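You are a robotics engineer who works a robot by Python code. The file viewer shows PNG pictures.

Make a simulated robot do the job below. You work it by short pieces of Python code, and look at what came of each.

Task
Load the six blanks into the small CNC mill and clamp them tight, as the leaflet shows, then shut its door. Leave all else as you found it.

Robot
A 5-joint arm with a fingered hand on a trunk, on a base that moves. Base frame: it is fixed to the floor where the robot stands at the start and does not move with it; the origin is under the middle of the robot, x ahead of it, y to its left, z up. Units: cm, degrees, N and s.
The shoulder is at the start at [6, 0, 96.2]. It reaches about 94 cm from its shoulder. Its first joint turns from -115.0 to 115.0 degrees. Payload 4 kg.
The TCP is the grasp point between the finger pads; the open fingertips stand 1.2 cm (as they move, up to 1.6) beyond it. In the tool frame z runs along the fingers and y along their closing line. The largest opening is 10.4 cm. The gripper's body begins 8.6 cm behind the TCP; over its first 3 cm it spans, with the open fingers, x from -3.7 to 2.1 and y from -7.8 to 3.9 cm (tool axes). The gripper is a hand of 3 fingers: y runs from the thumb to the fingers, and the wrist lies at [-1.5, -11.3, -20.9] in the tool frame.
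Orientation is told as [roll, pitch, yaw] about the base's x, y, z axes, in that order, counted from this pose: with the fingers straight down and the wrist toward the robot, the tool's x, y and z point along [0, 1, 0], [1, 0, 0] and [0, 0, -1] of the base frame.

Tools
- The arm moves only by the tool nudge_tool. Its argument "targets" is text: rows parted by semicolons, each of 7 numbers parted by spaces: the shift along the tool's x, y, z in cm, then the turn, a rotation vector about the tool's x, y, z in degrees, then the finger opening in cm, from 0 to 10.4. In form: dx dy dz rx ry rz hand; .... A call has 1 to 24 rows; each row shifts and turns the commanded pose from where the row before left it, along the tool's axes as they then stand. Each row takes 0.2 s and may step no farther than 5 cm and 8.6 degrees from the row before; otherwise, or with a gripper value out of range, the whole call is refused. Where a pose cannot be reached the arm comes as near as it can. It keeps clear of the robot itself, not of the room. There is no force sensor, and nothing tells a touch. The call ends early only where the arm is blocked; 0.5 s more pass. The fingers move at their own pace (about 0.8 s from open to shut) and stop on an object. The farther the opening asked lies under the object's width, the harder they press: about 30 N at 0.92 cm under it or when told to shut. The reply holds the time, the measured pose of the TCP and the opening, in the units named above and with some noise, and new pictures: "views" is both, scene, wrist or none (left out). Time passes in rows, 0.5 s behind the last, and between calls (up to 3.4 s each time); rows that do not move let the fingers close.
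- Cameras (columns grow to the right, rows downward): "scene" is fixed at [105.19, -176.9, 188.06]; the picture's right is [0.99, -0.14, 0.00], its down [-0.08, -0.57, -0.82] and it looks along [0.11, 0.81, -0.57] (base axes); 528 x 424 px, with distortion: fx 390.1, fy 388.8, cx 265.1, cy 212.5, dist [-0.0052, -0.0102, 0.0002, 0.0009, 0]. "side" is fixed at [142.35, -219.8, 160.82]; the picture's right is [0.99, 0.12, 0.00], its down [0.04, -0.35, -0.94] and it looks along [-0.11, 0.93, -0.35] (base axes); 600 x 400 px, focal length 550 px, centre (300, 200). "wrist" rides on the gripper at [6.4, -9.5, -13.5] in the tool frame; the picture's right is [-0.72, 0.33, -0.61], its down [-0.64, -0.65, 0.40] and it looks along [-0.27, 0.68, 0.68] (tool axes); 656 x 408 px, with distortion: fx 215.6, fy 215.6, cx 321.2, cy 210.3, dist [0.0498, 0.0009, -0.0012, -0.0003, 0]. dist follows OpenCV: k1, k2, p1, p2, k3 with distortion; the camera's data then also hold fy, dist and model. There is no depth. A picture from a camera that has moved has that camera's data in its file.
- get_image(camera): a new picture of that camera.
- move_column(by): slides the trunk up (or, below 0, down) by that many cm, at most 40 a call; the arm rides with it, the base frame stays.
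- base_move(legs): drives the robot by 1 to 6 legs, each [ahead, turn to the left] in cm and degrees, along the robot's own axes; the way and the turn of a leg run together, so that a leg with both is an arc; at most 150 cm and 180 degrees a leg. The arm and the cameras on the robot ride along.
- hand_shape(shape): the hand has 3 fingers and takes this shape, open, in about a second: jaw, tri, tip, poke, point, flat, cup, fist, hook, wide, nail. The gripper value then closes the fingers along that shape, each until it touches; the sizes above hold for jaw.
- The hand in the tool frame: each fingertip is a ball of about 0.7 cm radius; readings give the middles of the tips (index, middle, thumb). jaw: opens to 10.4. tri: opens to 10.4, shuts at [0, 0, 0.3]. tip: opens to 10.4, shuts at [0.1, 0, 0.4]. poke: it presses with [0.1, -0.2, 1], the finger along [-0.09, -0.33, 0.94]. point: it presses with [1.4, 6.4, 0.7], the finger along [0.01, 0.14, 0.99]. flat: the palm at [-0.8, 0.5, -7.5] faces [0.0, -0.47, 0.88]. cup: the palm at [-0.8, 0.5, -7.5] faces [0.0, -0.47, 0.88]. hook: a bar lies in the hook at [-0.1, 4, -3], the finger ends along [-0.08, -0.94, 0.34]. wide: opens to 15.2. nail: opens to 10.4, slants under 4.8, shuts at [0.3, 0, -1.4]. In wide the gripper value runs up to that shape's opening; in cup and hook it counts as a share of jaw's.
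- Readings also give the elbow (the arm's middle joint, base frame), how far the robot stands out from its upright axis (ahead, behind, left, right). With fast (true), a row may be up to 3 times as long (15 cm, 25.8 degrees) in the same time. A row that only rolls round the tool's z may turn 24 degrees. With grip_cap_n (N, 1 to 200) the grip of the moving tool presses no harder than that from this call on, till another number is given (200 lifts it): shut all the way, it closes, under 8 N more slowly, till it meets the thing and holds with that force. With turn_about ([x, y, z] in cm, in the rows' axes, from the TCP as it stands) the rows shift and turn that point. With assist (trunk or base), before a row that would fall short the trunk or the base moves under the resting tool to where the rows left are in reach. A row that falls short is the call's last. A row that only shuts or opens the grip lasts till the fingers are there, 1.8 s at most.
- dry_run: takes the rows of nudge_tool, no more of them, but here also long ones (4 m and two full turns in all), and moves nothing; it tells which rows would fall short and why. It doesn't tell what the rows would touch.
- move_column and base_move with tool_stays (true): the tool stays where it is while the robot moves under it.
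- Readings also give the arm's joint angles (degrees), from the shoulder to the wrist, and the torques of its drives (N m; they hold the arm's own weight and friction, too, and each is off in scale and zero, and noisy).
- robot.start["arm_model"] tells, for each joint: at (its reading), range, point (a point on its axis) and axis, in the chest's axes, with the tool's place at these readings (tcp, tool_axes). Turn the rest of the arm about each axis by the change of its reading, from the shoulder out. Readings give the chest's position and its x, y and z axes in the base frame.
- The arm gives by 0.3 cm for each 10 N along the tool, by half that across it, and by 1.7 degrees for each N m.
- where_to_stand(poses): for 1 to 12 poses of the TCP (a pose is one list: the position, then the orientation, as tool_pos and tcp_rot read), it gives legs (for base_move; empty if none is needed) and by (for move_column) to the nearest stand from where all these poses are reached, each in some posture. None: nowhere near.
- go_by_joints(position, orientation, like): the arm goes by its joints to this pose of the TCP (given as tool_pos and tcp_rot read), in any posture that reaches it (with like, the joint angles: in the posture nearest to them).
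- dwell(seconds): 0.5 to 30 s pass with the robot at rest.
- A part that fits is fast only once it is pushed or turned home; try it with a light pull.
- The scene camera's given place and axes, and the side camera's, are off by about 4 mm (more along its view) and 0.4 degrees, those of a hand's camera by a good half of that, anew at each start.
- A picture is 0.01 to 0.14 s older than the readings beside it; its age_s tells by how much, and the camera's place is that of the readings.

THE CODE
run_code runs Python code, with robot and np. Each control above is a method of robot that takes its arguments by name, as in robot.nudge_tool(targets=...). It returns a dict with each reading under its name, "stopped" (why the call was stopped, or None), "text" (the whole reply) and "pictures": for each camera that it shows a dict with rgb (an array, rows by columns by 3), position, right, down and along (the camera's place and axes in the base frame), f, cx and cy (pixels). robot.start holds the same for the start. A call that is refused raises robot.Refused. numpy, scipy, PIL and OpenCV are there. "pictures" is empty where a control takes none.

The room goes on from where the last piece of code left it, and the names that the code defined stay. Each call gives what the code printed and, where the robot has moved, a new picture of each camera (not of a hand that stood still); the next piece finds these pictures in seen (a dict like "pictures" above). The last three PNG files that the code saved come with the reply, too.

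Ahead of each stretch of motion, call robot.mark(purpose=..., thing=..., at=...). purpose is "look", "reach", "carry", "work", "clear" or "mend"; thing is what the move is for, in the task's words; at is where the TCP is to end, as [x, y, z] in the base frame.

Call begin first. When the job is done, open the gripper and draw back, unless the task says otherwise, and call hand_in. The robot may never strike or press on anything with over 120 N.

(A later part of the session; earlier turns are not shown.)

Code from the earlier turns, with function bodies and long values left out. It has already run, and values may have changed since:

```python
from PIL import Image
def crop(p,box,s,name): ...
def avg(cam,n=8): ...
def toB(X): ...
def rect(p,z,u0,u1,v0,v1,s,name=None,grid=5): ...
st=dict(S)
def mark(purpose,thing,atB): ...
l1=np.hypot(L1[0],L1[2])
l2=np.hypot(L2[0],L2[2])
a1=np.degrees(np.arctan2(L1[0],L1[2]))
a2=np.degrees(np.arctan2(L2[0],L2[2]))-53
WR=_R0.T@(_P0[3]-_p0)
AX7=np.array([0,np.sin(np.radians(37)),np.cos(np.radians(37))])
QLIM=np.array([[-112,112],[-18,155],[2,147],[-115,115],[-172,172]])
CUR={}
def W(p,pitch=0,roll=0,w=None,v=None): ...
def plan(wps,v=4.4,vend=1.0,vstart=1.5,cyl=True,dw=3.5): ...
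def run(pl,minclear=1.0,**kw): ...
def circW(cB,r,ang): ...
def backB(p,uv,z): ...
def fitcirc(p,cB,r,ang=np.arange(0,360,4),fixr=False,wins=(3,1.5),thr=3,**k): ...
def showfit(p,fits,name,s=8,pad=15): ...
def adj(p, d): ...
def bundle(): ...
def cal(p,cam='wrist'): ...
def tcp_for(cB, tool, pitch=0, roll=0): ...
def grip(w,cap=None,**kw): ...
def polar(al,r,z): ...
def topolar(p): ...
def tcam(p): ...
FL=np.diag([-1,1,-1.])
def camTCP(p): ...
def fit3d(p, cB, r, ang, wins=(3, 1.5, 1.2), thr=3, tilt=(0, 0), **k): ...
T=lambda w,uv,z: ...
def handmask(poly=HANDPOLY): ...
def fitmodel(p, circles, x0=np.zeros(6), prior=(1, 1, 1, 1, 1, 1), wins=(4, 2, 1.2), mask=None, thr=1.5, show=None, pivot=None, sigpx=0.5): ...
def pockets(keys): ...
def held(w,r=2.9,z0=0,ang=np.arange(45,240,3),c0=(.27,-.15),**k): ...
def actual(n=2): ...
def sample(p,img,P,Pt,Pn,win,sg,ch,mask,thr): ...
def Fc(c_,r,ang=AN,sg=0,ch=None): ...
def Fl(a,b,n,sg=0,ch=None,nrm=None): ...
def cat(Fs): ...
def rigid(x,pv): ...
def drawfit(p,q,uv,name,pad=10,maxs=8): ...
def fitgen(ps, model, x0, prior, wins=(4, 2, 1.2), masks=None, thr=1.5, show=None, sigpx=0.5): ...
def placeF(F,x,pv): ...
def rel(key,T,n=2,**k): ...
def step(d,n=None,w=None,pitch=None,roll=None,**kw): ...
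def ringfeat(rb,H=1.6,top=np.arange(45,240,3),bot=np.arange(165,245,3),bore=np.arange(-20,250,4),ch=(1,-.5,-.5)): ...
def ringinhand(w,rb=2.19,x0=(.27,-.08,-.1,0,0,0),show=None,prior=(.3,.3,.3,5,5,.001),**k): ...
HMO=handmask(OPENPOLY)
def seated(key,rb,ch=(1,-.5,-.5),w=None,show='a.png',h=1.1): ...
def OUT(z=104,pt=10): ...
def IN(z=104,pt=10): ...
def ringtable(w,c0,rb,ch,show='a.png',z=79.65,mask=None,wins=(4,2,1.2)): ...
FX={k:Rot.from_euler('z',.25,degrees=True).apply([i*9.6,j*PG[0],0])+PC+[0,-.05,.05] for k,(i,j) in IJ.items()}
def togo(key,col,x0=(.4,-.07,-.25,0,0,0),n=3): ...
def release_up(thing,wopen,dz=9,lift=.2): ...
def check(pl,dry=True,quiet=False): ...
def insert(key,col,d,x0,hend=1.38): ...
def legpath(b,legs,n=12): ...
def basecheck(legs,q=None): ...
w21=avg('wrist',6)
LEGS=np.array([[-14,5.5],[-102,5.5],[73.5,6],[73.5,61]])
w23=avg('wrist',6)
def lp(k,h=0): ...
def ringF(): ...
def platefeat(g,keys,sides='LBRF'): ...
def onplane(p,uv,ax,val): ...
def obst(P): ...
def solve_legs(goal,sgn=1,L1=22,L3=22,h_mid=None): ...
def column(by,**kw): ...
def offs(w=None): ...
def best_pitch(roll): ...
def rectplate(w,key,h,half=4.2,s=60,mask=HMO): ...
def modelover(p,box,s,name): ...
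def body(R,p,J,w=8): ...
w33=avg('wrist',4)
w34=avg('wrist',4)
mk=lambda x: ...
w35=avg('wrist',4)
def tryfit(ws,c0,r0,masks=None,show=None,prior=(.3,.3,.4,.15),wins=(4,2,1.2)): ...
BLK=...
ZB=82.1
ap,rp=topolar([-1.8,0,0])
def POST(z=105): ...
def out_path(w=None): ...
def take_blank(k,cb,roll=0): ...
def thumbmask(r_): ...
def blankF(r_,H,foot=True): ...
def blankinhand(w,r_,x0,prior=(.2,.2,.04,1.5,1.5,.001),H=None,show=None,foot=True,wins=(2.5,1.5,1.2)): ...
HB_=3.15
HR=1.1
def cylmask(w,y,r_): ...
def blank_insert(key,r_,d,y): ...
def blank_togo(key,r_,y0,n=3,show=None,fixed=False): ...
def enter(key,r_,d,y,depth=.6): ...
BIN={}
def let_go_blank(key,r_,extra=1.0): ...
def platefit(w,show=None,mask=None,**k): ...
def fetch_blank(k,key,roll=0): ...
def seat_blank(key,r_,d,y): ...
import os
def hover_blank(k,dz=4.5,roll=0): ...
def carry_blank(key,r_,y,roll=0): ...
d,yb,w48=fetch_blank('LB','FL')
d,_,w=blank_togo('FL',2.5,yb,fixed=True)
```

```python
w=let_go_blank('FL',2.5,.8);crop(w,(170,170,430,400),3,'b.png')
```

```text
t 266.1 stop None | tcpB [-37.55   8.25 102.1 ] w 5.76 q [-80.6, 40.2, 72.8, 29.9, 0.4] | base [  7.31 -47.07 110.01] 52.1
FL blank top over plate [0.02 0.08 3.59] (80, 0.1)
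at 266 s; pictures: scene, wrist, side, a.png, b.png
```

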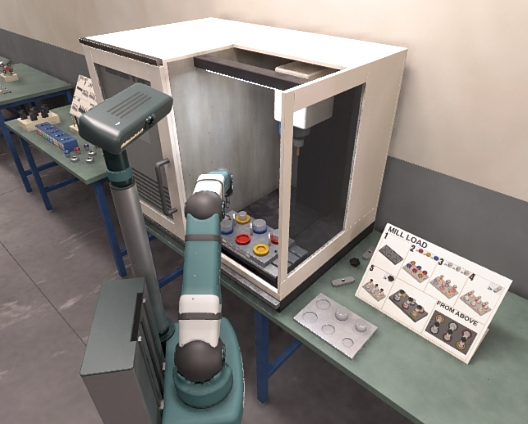

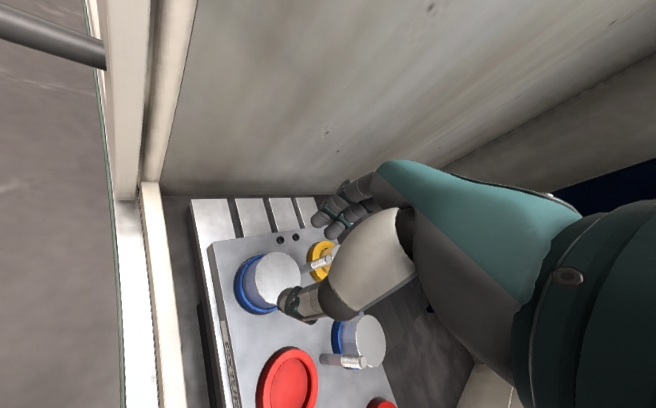

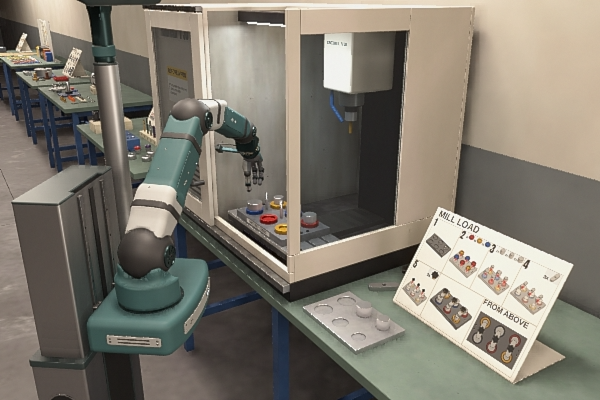

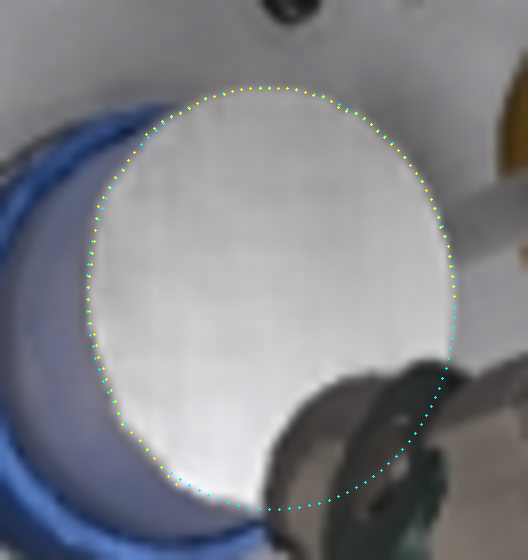

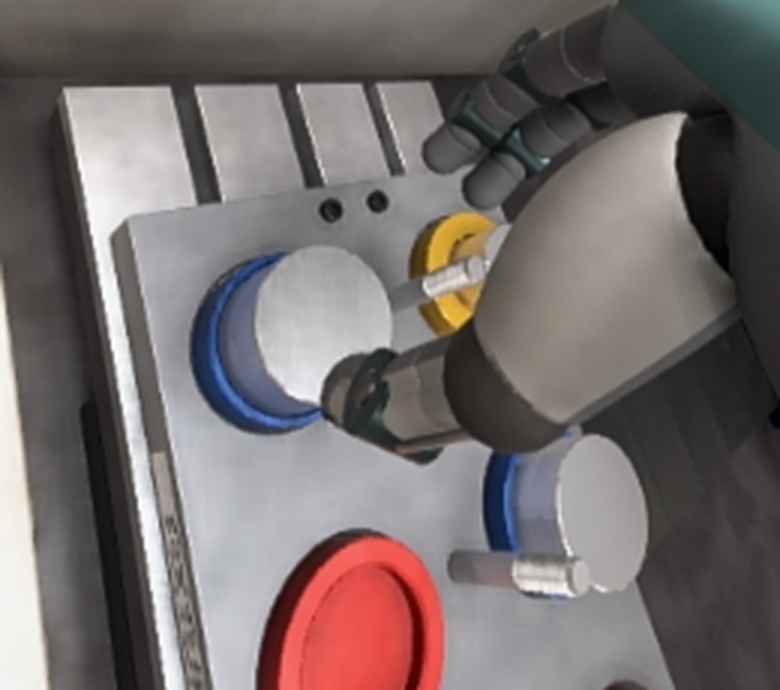

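```python
d,yb,w=fetch_blank('MB','FM')
```

```text
22 rows; q [-81. -16.  79.  -5.   0.] [-31.  37. 139.  31.   0.] ok clear 3.9 ('right wall', 'finger', 11) every row is in reach
(True, np.float64(3.94269822250486))
t 271.1 stop None | tcpB [15.82 13.03 86.36] w 6.07 q [-31.6, 35.2, 113.2, -5.3, 0.3] | base [  7.31 -47.07 110.01] 52.1
MB [16.33 13.3  82.11  2.07] (83, 0.26) offs [-0.09 -0.16 -0.13]
t 272.2 stop None | tcpB [15.93 13.27 81.67] w 5.71 q [-31.4, 42.1, 111.5, -10.5, 0.2] | base [  7.31 -47.07 110.01] 52.1
t 273.4 stop None | tcpB [15.94 13.3  81.68] w 3.45 q [-31.4, 42.1, 111.6, -10.6, 0.2] | base [  7.31 -47.07 110.01] 52.1
tips [[0.61, 2.39, 0.43], [-1.11, 2.52, 0.39], [-0.01, -2.56, 0.29]]
in hand [0.4  0.   0.36] [ 0.44  0.07  0.36  0.   -0.02 -0.  ] (58, 0.19)
t 274.6 stop None | tcpB [16.02 13.36 87.73] w 3.41 q [-31.3, 33.7, 112.7, -3.3, 0.1] | base [  7.31 -47.07 110.01] 52.1
lifted [ 0.45  0.02  0.36 -0.87  1.96  0.  ] (93, 0.13) 3.41
21 rows; q [-75. -16.  92.  -2.   0.] [-31.  34. 139.  31.   0.] ok clear 4.7 ('right wall', 'palm', 7) every row is in reach
(True, np.float64(4.701710126179799))
t 279.2 stop None | tcpB [-27.92   8.02  97.08] w 3.39 q [-74.3, 33.6, 93.4, 16.2, 0.0] | base [  7.31 -47.07 110.01] 52.1
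FM foot to ring top (tool) [-0.23 -0.07  0.62] blank [ 0.43  0.07  0.36 -1.72  1.54] (109, 0.2) ring off [ 0.   -0.03] 70 plate (195, 0.19) torq [-0.09, -23.34]
at 279 s; pictures: scene, wrist, side, c.png, a.png, b.png
```

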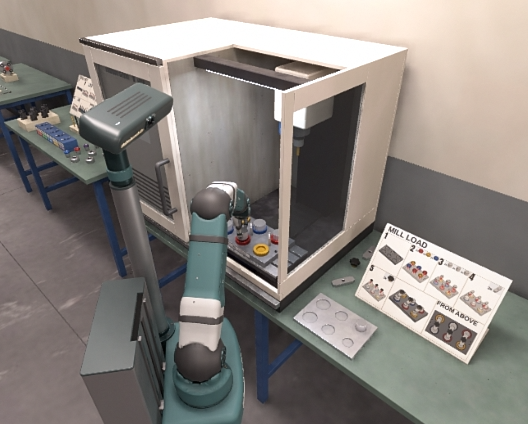

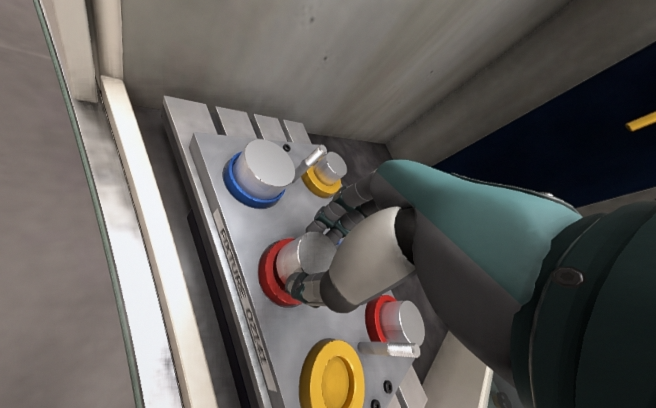

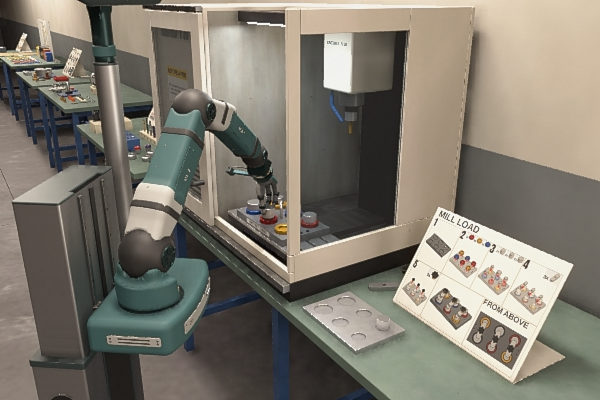

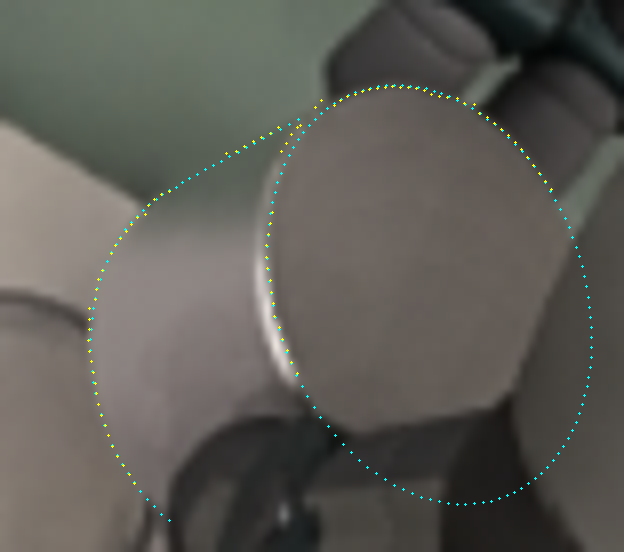

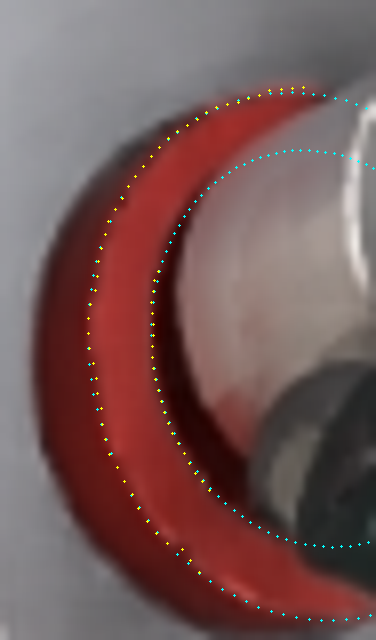

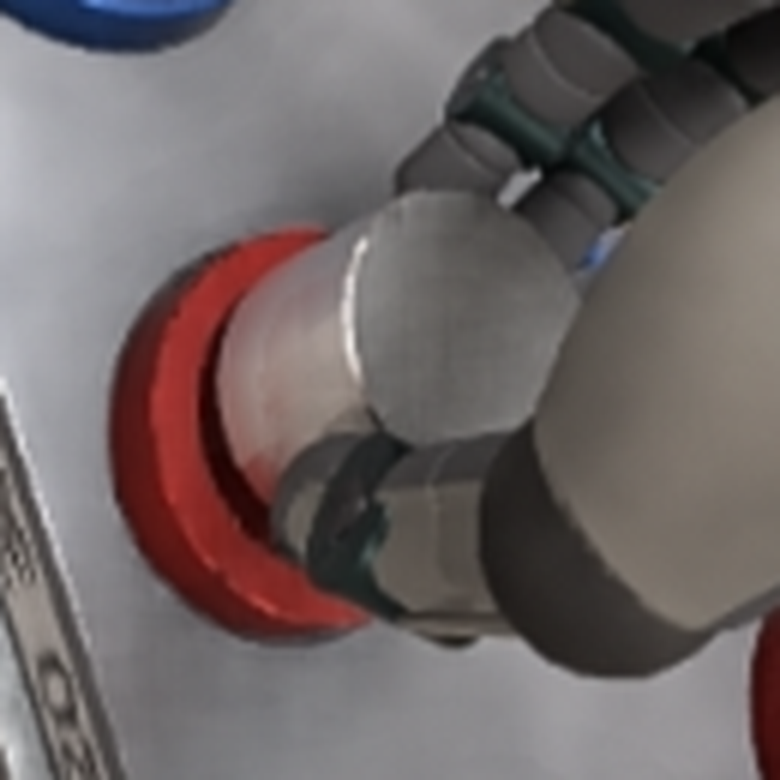

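```python
d,t0=None,None
d,yb,w=blank_togo('FM',2.1,yb)
d=seat_blank('FM',2.1,d,yb);print(d)
```

```text
FM foot to ring top (tool) [-0.23 -0.07  0.61] blank [ 0.42  0.07  0.36 -1.8   1.47] (109, 0.2) ring off [ 0.   -0.03] 70 plate (194, 0.18) torq [-0.09, -23.34]
t 280.0 stop None | tcpB [-27.61   8.08  96.64] w 3.37 q [-74.0, 33.6, 93.8, 15.7, 0.2] | base [  7.31 -47.07 110.01] 52.1
FM foot to ring top (tool) [0.03 0.04 0.3 ] blank [ 0.42  0.07  0.36 -1.8   1.47] [ 0.01 -0.01] ring off [-0.   -0.03] 81 plate (194, 0.12) torq [0.04, -23.22]
t 281.1 stop None | tcpB [-27.87   8.15  95.57] w 3.37 q [-74.1, 34.9, 93.6, 14.6, 0.2] | base [  7.31 -47.07 110.01] 52.1
FM foot to ring top (tool) [-0.06 -0.09 -0.79] blank [ 0.42  0.07  0.36 -1.8   1.47] [-0.02 -0.03] ring off [-0.05  0.05] 46 plate (186, 0.2) torq [0.81, -21.33]
torque change [ 0.77  1.89  0.23  0.9   0.02  0.17 -0.03]
[ 0.1  -0.04  0.79]
at 281 s; pictures: scene, wrist, side, b.png
```

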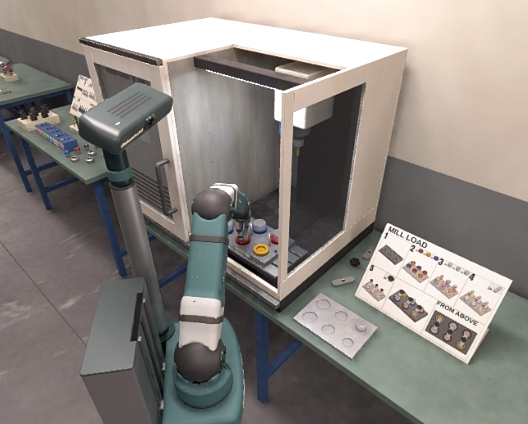

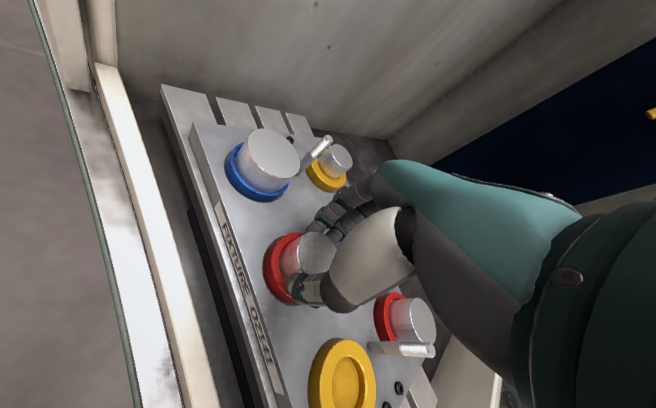

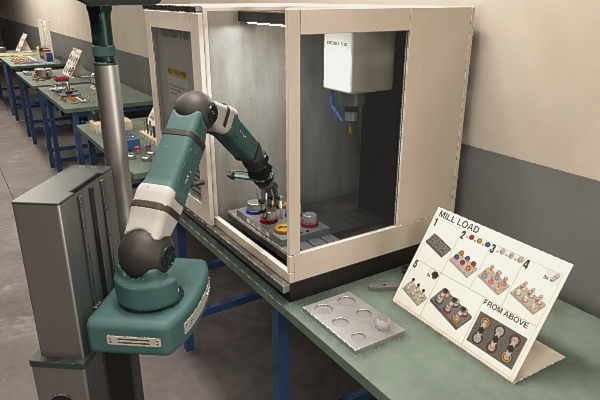

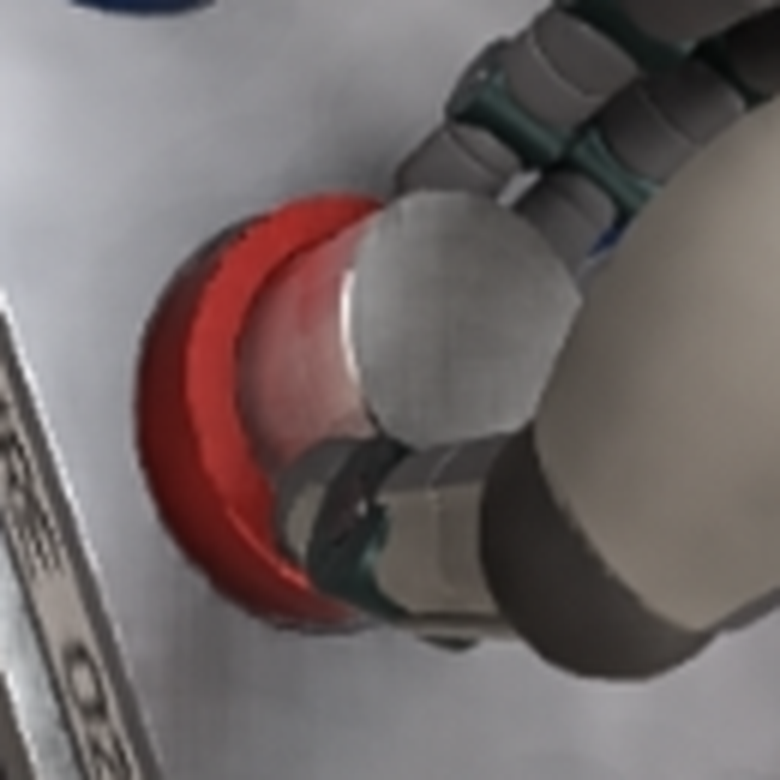

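```python
w=let_go_blank('FM',2.1,.8);wFM=w;crop(w,(190,110,450,408),3,'b.png')
P,x,e=platefit(w,mask=HMO)
for key,r_ in BIN.items():
    try:
        z,e2=fitgen([cal(w)],lambda z,i:cat([Fc(P[key]+z[:3],r_-.03,np.arange(0,360,3.),0)]),[0,0,3.5],[.04,.04,.4],wins=(3,1.5,1.2),masks=[HMO]);print(key,z,e2)
    except Exception as ex: print(key,ex)
```

```text
t 283.3 stop None | tcpB [-28.06   8.22 101.93] w 4.85 q [-74.2, 29.7, 90.6, 22.7, 0.3] | base [  7.31 -47.07 110.01] 52.1
FM blank top over plate [0.   0.05 3.66] (88, 0.11)
BL [0.09 0.03 3.65] (120, 0.19)
BM [0.  0.  3.5] (1, 0.0)
BR [ 0.11 -0.09  3.73] (77, 0.3)
FL [0.03 0.09 3.59] (120, 0.2)
FM [0.01 0.03 3.69] (88, 0.11)
at 283 s; pictures: scene, wrist, side, a.png, b.png
```

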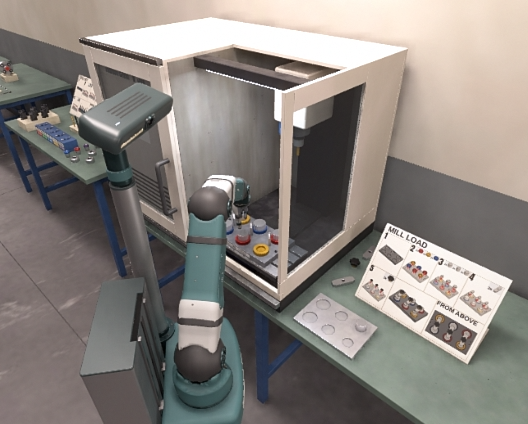

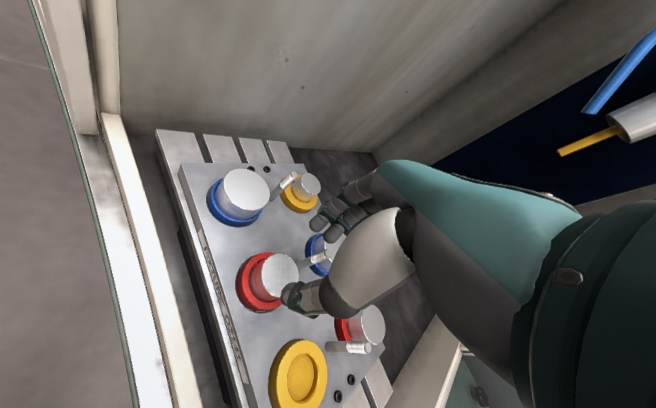

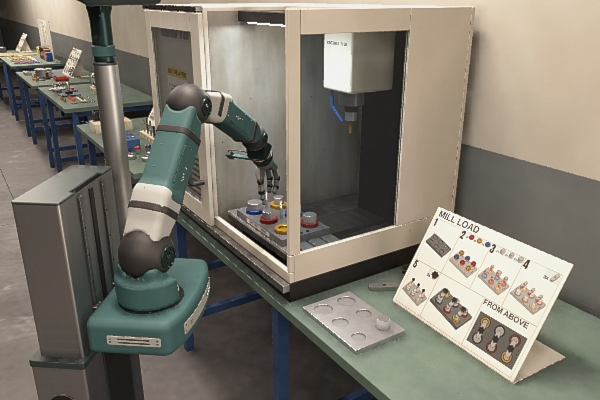

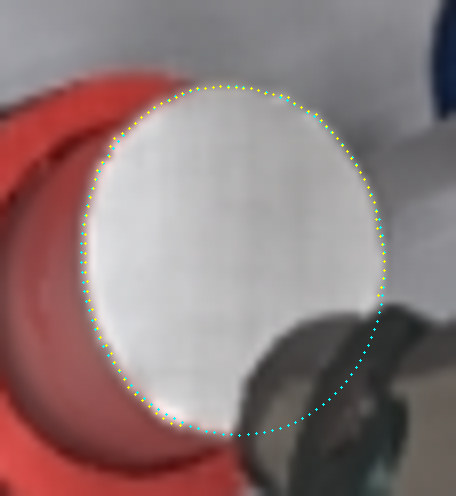

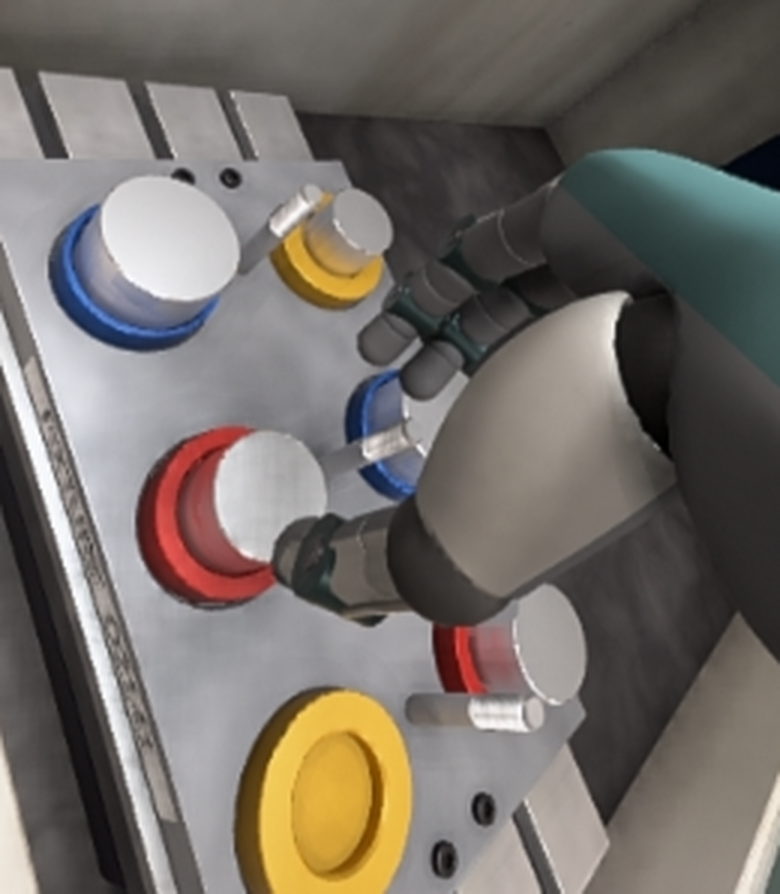

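```python
d,yb,w=fetch_blank('SB','FR',roll=-12)
```

```text
21 rows; q [-75. -16.  95.  -3. -12.] [-24.  37. 139.  31.   0.] ok clear 4.1 ('right wall', 'finger', 8) every row is in reach
(True, np.float64(4.081509493847536))
t 287.8 stop None | tcpB [23.62 13.16 86.35] w 5.35 q [-24.5, 36.6, 109.9, -3.5, -11.9] | base [  7.31 -47.07 110.01] 52.1
SB [24.   13.19 82.12  1.7 ] (97, 0.3) offs [-0.12 -0.09 -0.12]
t 288.9 stop None | tcpB [23.81 13.3  81.46] w 4.87 q [-24.4, 43.4, 108.6, -9.0, -12.0] | base [  7.31 -47.07 110.01] 52.1
t 290.0 stop None | tcpB [23.8  13.3  81.46] w 2.92 q [-24.4, 43.4, 108.7, -9.0, -12.0] | base [  7.31 -47.07 110.01] 52.1
tips [[0.57, 2.09, 0.39], [-1.11, 2.21, 0.37], [0.11, -2.0, 0.23]]
in hand [ 0.33 -0.05  0.58] [0.45 0.07 0.58 0.63 7.34 0.  ] (51, 0.32)
t 291.2 stop None | tcpB [23.6  13.27 87.68] w 2.75 q [-24.4, 35.1, 109.8, -1.9, -12.0] | base [  7.31 -47.07 110.01] 52.1
lifted [ 0.48  0.03  0.55 -0.97  7.77  0.  ] (98, 0.2) 2.75
20 rows; q [-68. -16. 104.  -1. -12.] [-24.  31. 139.  31.  -8.] ok clear 4.6 ('right wall', 'palm', 8) every row is in reach
(True, np.float64(4.571148647496909))
t 295.6 stop None | tcpB [-18.17   8.14  96.9 ] w 2.75 q [-67.3, 26.4, 105.4, 11.2, -12.0] | base [  7.31 -47.07 110.01] 52.1
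FR foot to ring top (tool) [ 0.07 -0.04  0.64] blank [ 0.56  0.06  0.54 -0.95  8.3 ] (103, 0.11) ring off [-0.01 -0.  ] 101 plate (306, 0.25) torq [-0.34, -19.47]
at 296 s; pictures: scene, wrist, side, c.png, a.png, b.png
```

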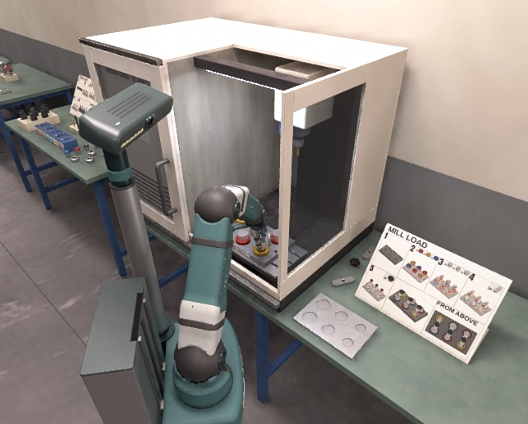

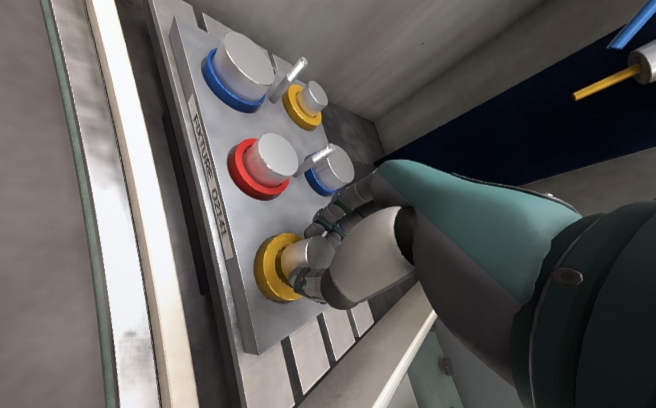

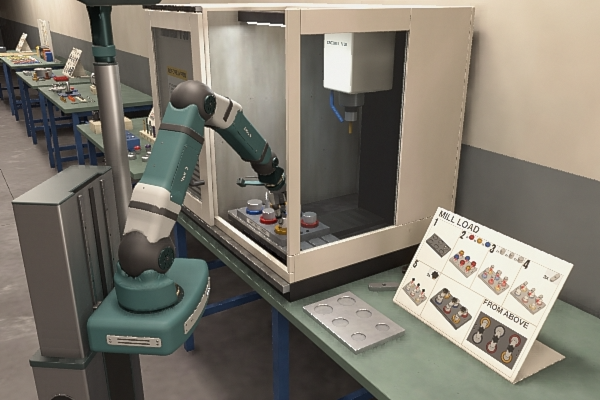

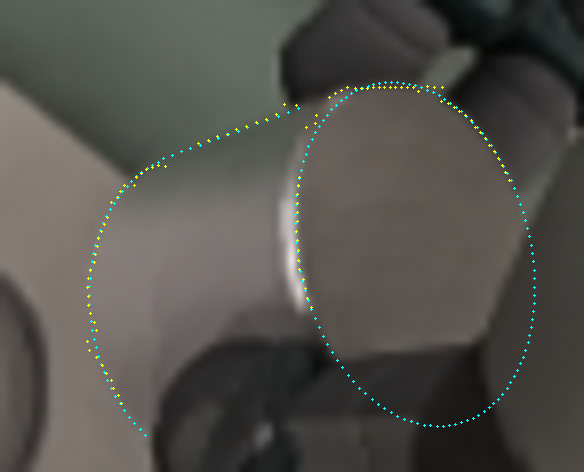

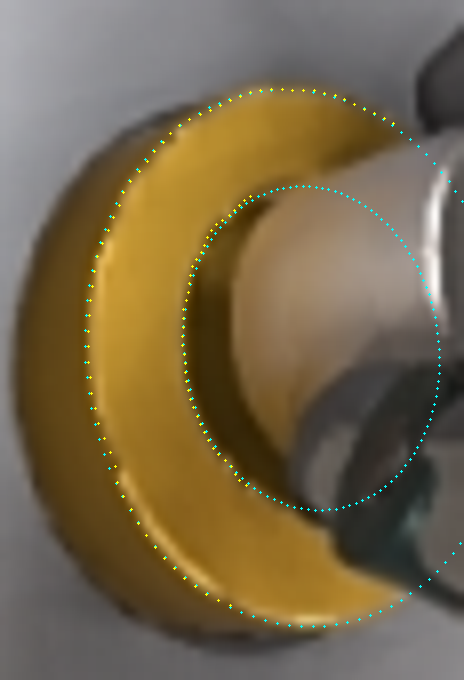

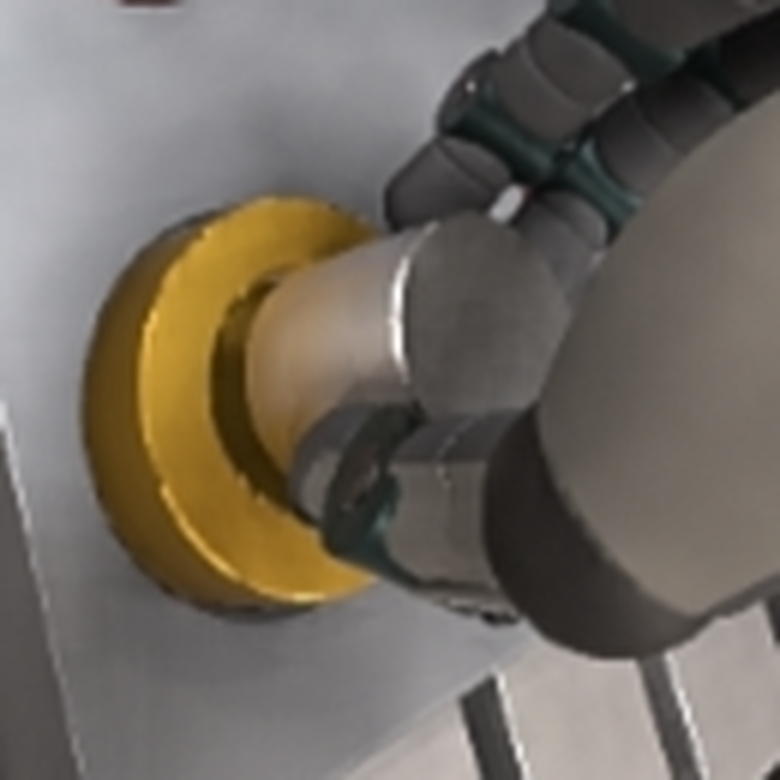

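```python
d=seat_blank('FR',1.7,d,yb);print(d)
```

```text
t 296.3 stop None | tcpB [-18.26   8.2   96.33] w 2.75 q [-67.3, 26.7, 105.9, 10.4, -12.0] | base [  7.31 -47.07 110.01] 52.1
FR foot to ring top (tool) [-0.02  0.06  0.27] blank [ 0.56  0.06  0.54 -0.95  8.3 ] [-0. -0.] ring off [0.   0.01] 79 plate (319, 0.29) torq [0.01, -19.63]
t 297.4 stop None | tcpB [-18.25   8.14  95.4 ] w 2.75 q [-67.4, 27.9, 105.9, 9.1, -11.9] | base [  7.31 -47.07 110.02] 52.1
FR foot to ring top (tool) [-0.14 -0.06 -0.71] blank [ 0.56  0.06  0.54 -0.95  8.3 ] [ 0.02 -0.01] ring off [-0.    0.02] 49 plate (309, 0.25) torq [-0.34, -15.8]
torque change [-0.35  3.83  0.01  1.31  0.03  0.28  0.01]
[ 0.07 -0.01  0.72]
at 297 s; pictures: scene, wrist, side, b.png
```

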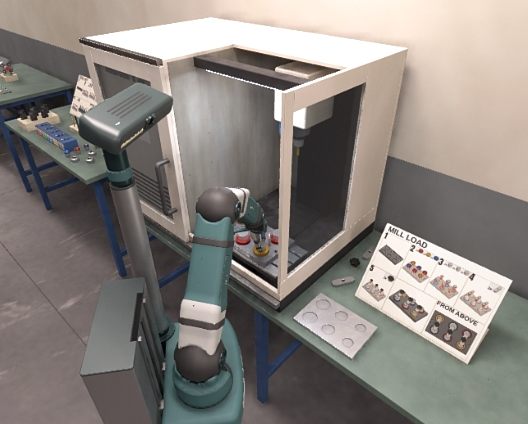

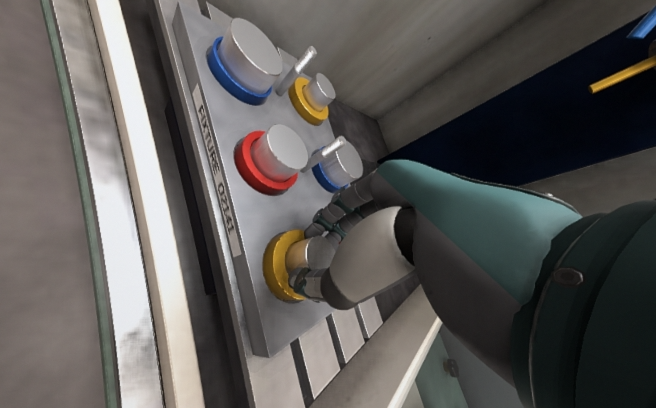

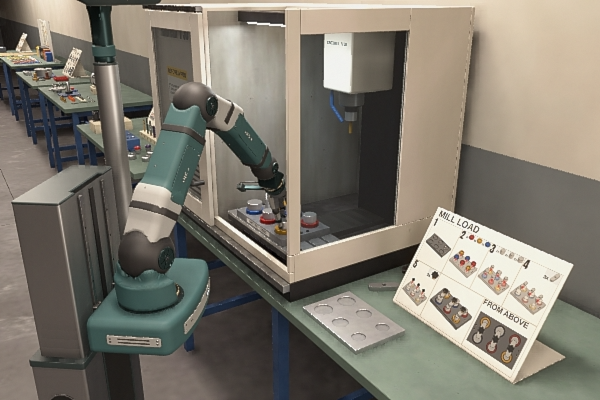

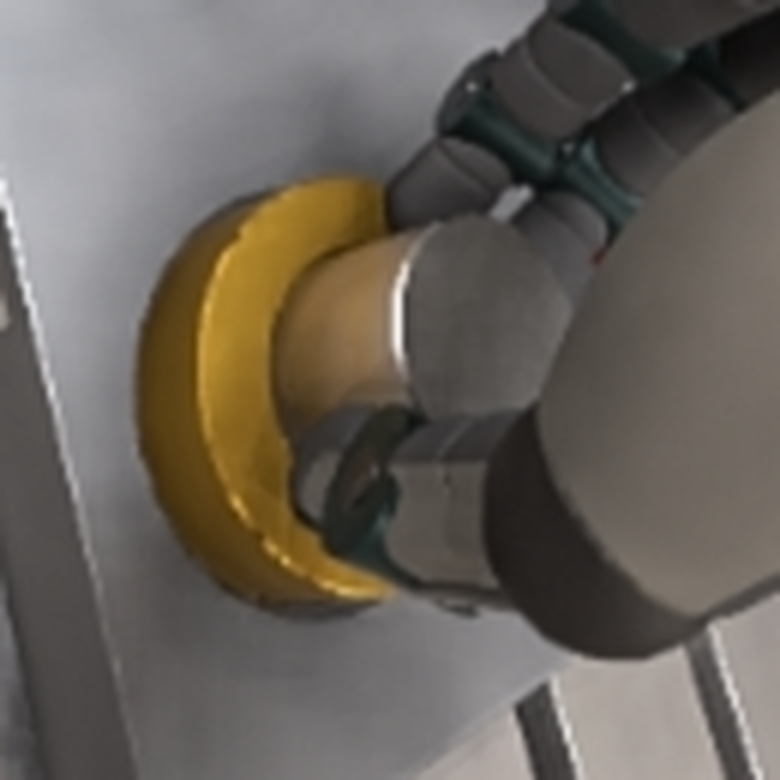

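```python
w=let_go_blank('FR',1.7,.7);wFR=w;crop(w,(190,60,450,360),3,'b.png')
P,x,e=platefit(w,mask=HMO)
for key,r_ in BIN.items():
    try:
        z,e2=fitgen([cal(w)],lambda z,i:cat([Fc(P[key]+z[:3],r_-.03,np.arange(0,360,3.),0)]),[0,0,3.5],[.04,.04,.4],wins=(3,1.5,1.2),masks=[HMO]);print(key,z,e2)
    except Exception as ex: print(key,ex)
sd=avg('side',6);crop(sd,(220,170,350,270),7,'c.png')
```

```text
t 299.5 stop None | tcpB [-18.52   8.02 101.55] w 4.2 q [-67.7, 22.0, 103.1, 17.8, -11.7] | base [  7.31 -47.07 109.96] 52.1
FR blank top over plate [-0.04 -0.04  3.65] (99, 0.2)
BL [ 0.03 -0.01  3.59] (117, 0.31)
BM [0.06 0.01 3.53] (83, 0.28)
numpy/_core/fromnumeric.py:3860: RuntimeWarning: Mean of empty slice.
  return _methods._mean(a, axis=axis, dtype=dtype,
numpy/_core/_methods.py:144: RuntimeWarning: invalid value encountered in scalar divide
  ret = ret.dtype.type(ret / rcount)
BR [0.  0.  3.5] (0, nan)
FL [0.02 0.07 3.6 ] (119, 0.3)
FM [0.02 0.06 3.6 ] (120, 0.15)
FR [-0.03 -0.03  3.63] (99, 0.21)
at 300 s; pictures: scene, wrist, side, a.png, b.png, c.png
```

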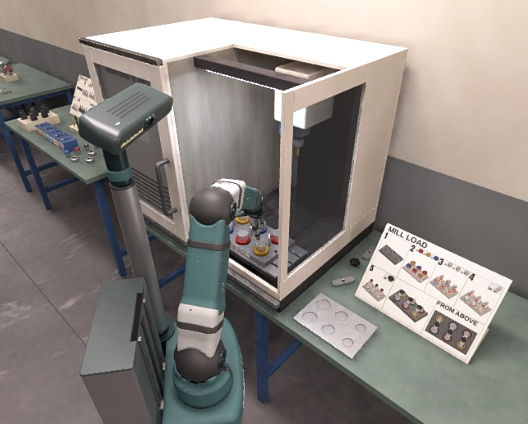

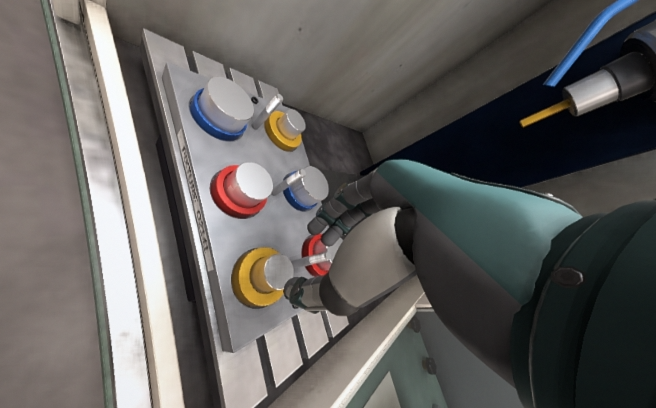

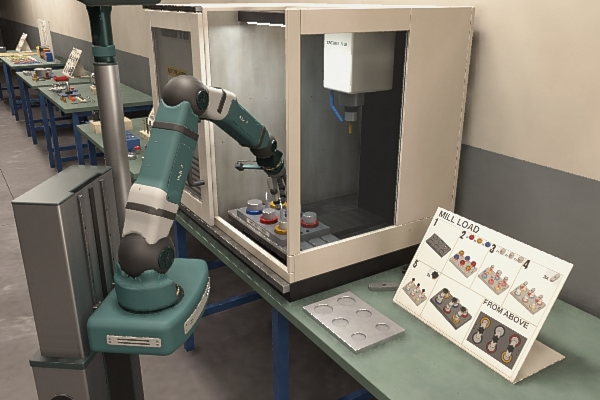

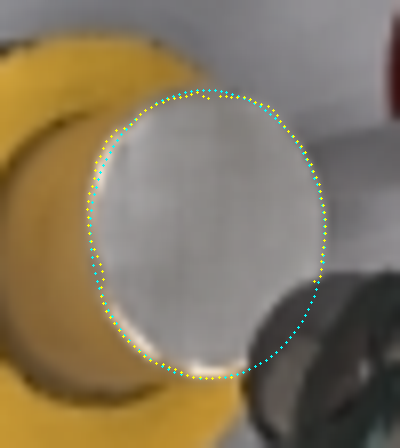

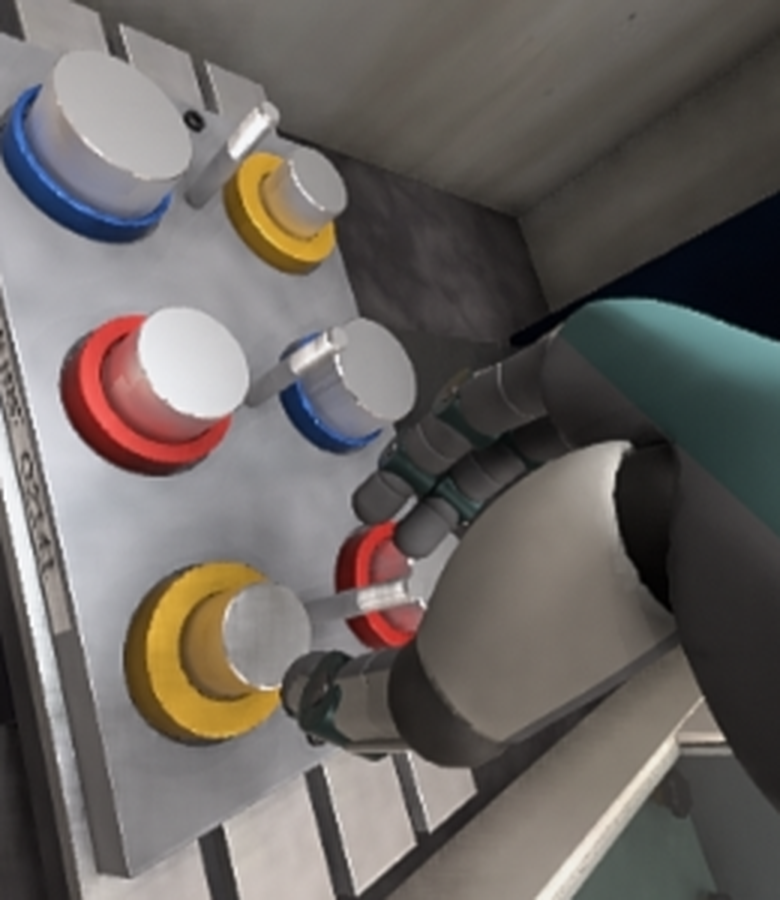

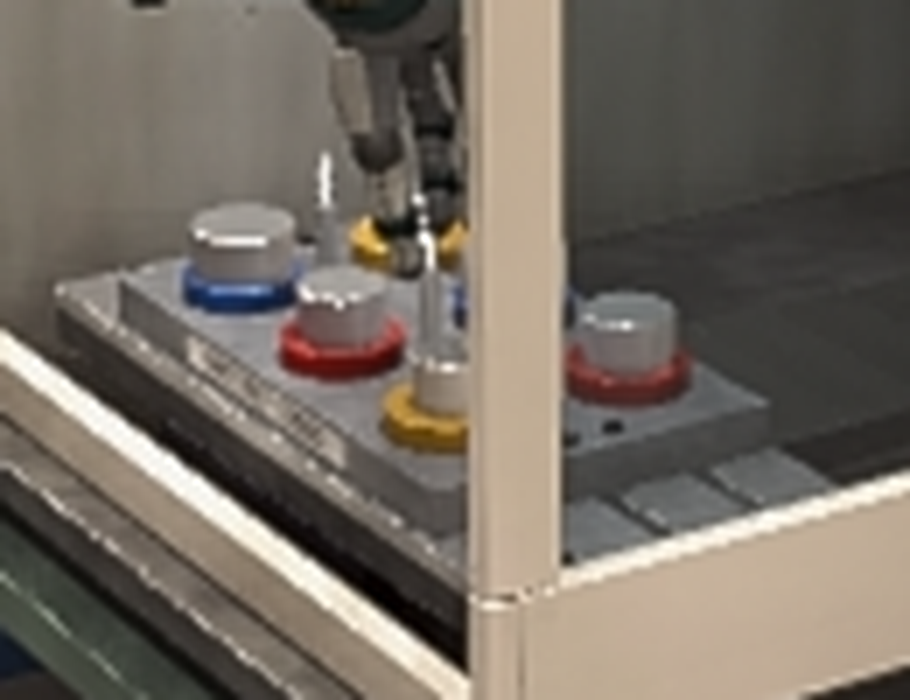

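```python
for nm in ['w21','w23','w33','w34','w35','w36']:
    p=globals()[nm];print(nm,toB(p['position']),camTCP(p)[1])
ims=[rect(cal(globals()[nm]),79.05,-3,45,20,68,10) for nm in ['w21','w23','w33','w34','w35','w36']]
Image.fromarray(np.vstack([np.hstack(ims[:3]),np.hstack(ims[3:])])).save('a.png')
sd=avg('side',8);crop(sd,(385,200,585,390),5,'b.png')
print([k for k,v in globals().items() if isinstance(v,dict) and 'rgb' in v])
```

```text
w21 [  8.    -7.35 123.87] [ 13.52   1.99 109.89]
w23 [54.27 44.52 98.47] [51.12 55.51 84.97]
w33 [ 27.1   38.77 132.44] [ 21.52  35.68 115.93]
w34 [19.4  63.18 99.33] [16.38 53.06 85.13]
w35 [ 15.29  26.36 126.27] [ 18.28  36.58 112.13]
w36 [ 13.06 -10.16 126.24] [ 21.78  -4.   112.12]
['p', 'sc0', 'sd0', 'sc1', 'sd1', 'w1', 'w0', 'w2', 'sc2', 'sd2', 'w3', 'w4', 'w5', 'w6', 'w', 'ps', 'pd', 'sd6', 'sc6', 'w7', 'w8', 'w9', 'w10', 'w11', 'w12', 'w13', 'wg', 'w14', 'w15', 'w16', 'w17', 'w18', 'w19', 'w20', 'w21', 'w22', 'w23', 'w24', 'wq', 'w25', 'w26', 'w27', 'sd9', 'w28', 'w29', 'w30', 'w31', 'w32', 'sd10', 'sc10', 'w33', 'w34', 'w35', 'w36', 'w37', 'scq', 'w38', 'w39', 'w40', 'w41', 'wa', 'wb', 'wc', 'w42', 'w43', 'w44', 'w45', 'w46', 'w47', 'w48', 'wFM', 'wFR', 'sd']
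at 300 s; pictures: a.png, b.png
```

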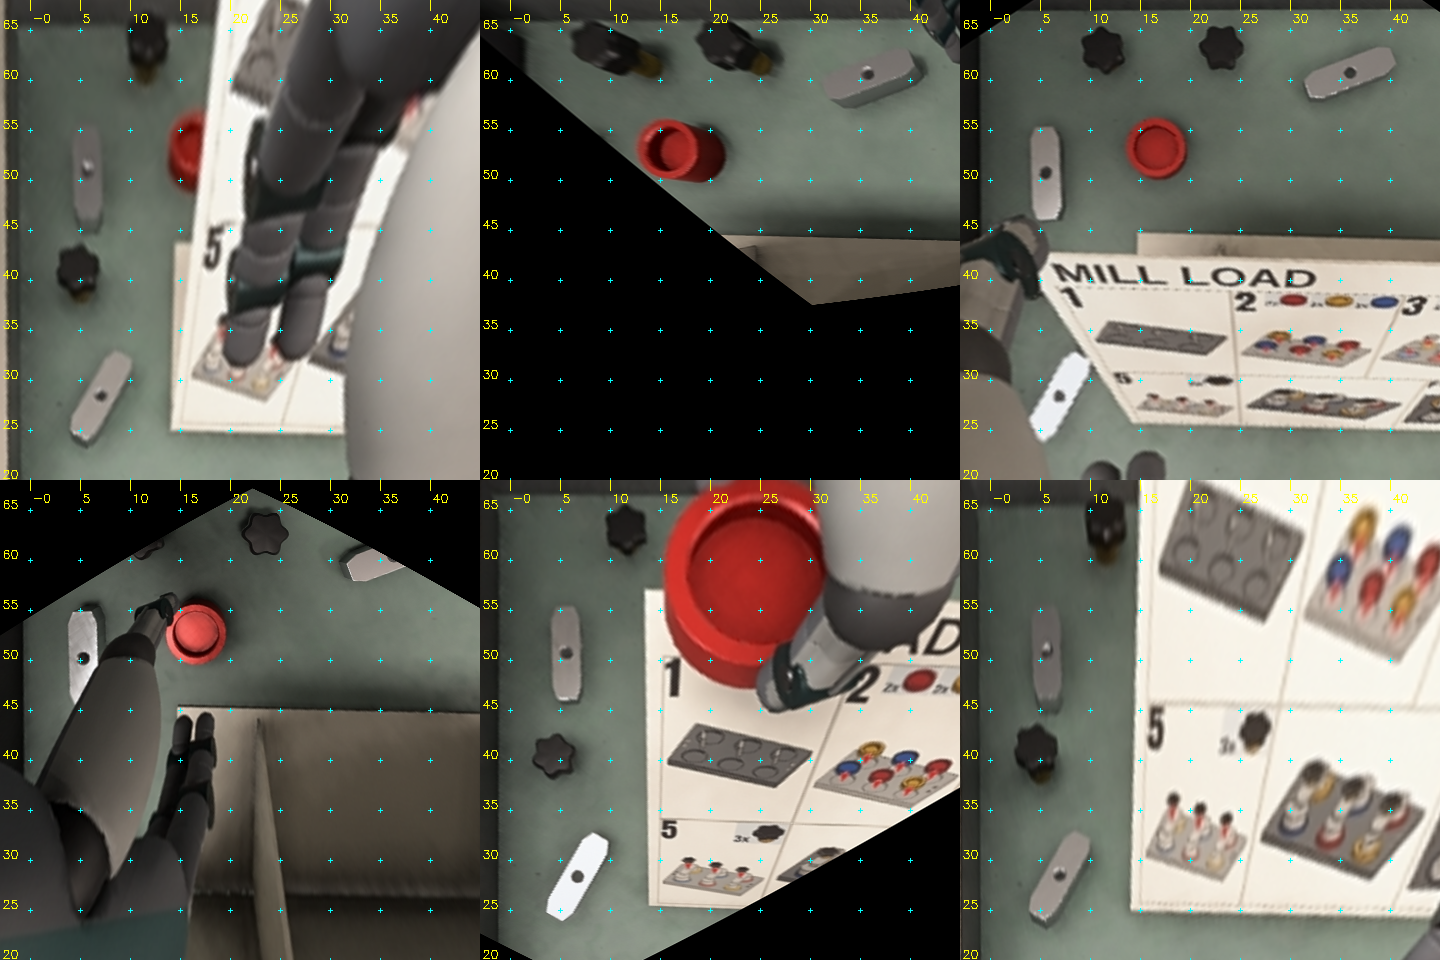

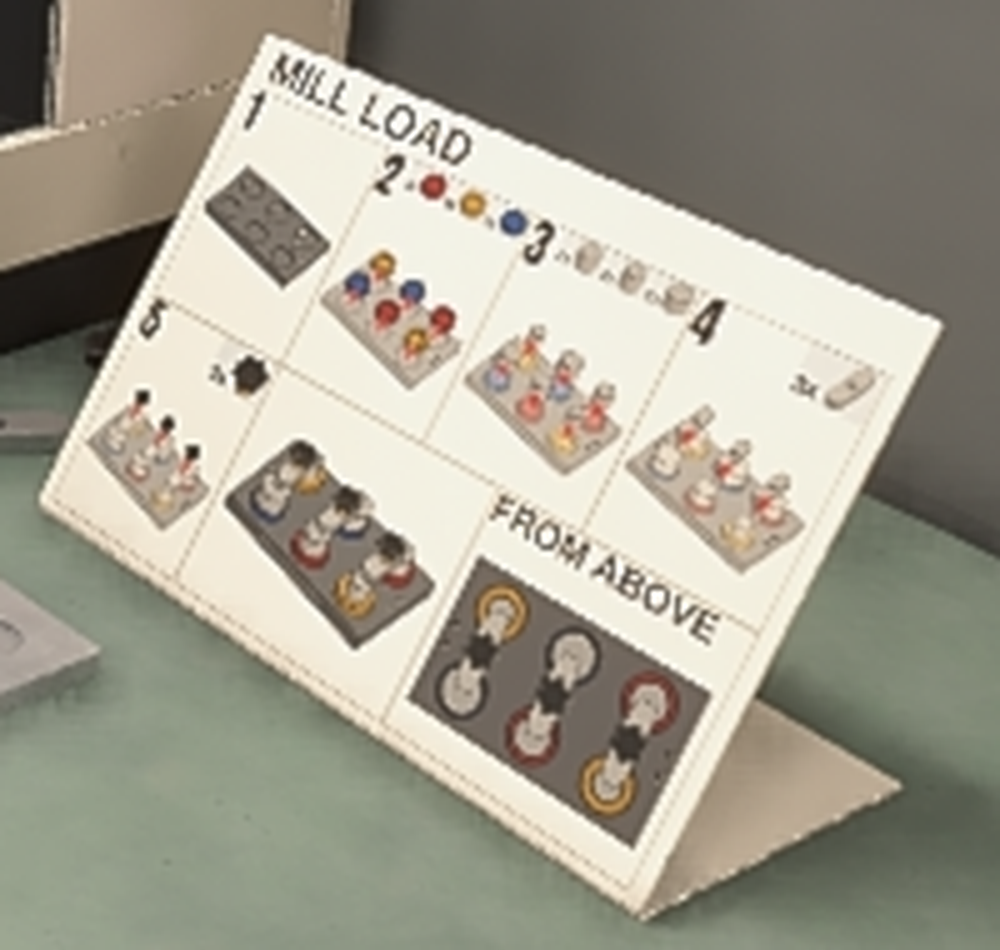

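```python
ims=[rect(cal(w34),79.05,0,11,44,57,40,grid=1),rect(cal(w35),79.05,0,11,44,57,40,grid=1),rect(cal(w35),79.05,1.5,12.5,22,35,40,grid=1)]
ims2=[rect(cal(w33),79.05,0,11,44,57,40,grid=1),rect(cal(w21),79.05,1.5,12.5,22,35,40,grid=1),rect(cal(w23),79.05,30.5,41.5,54,67,40,grid=1)]
Image.fromarray(np.vstack([np.hstack(ims),np.hstack(ims2)])).save('a.png')
print(QLIM,AX7,WR,l1,l2,a1,a2,ap,LEGS)
print(st['text'])
```

```text
[[-112  112]
 [ -18  155]
 [   2  147]
 [-115  115]
 [-172  172]] [0.  0.6 0.8] [ -1.52 -11.35 -20.92] 34.13641740150654 35.656408685779724 6.28754249812347 -6.0291874717904435 106.83698146351551 [[ -14.     5.5]
 [-102.     5.5]
 [  73.5    6. ]
 [  73.5   61. ]]
time: 299.5
tool_pos: [117.67, -64.78, 101.55]
tcp_rot: [-7.0, 0.5, 78.6]
width: 4.2
shape: jaw
fingertips: [[0.63, 2.67, 0.41], [-1.05, 2.84, 0.34], [-0.04, -2.89, 0.29]]
joint angles: [-67.7, 22.0, 0.0, 103.1, 0.0, 17.8, -11.7]
joint torques: [0.45, -19.12, -0.84, -7.59, 0.06, -0.81, 0.07]
elbow: [103.43, -104.66, 140.3]
joints allow a turn about the tool's z of: [0.0, 0.0]
trunk travel left (down, up): [-61.3, 37.7]
robot x, y, heading: [91.59, -119.75, 1.6]
stands out: [30.6, 28.6, 60.7, 32.6]
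chest position: [91.56, -119.79, 109.96]
chest axes: [[0.9996, 0.0281, 0.0], [-0.0281, 0.9996, -0.0003], [0.0, 0.0003, 1.0]]
at 300 s; pictures: a.png
```

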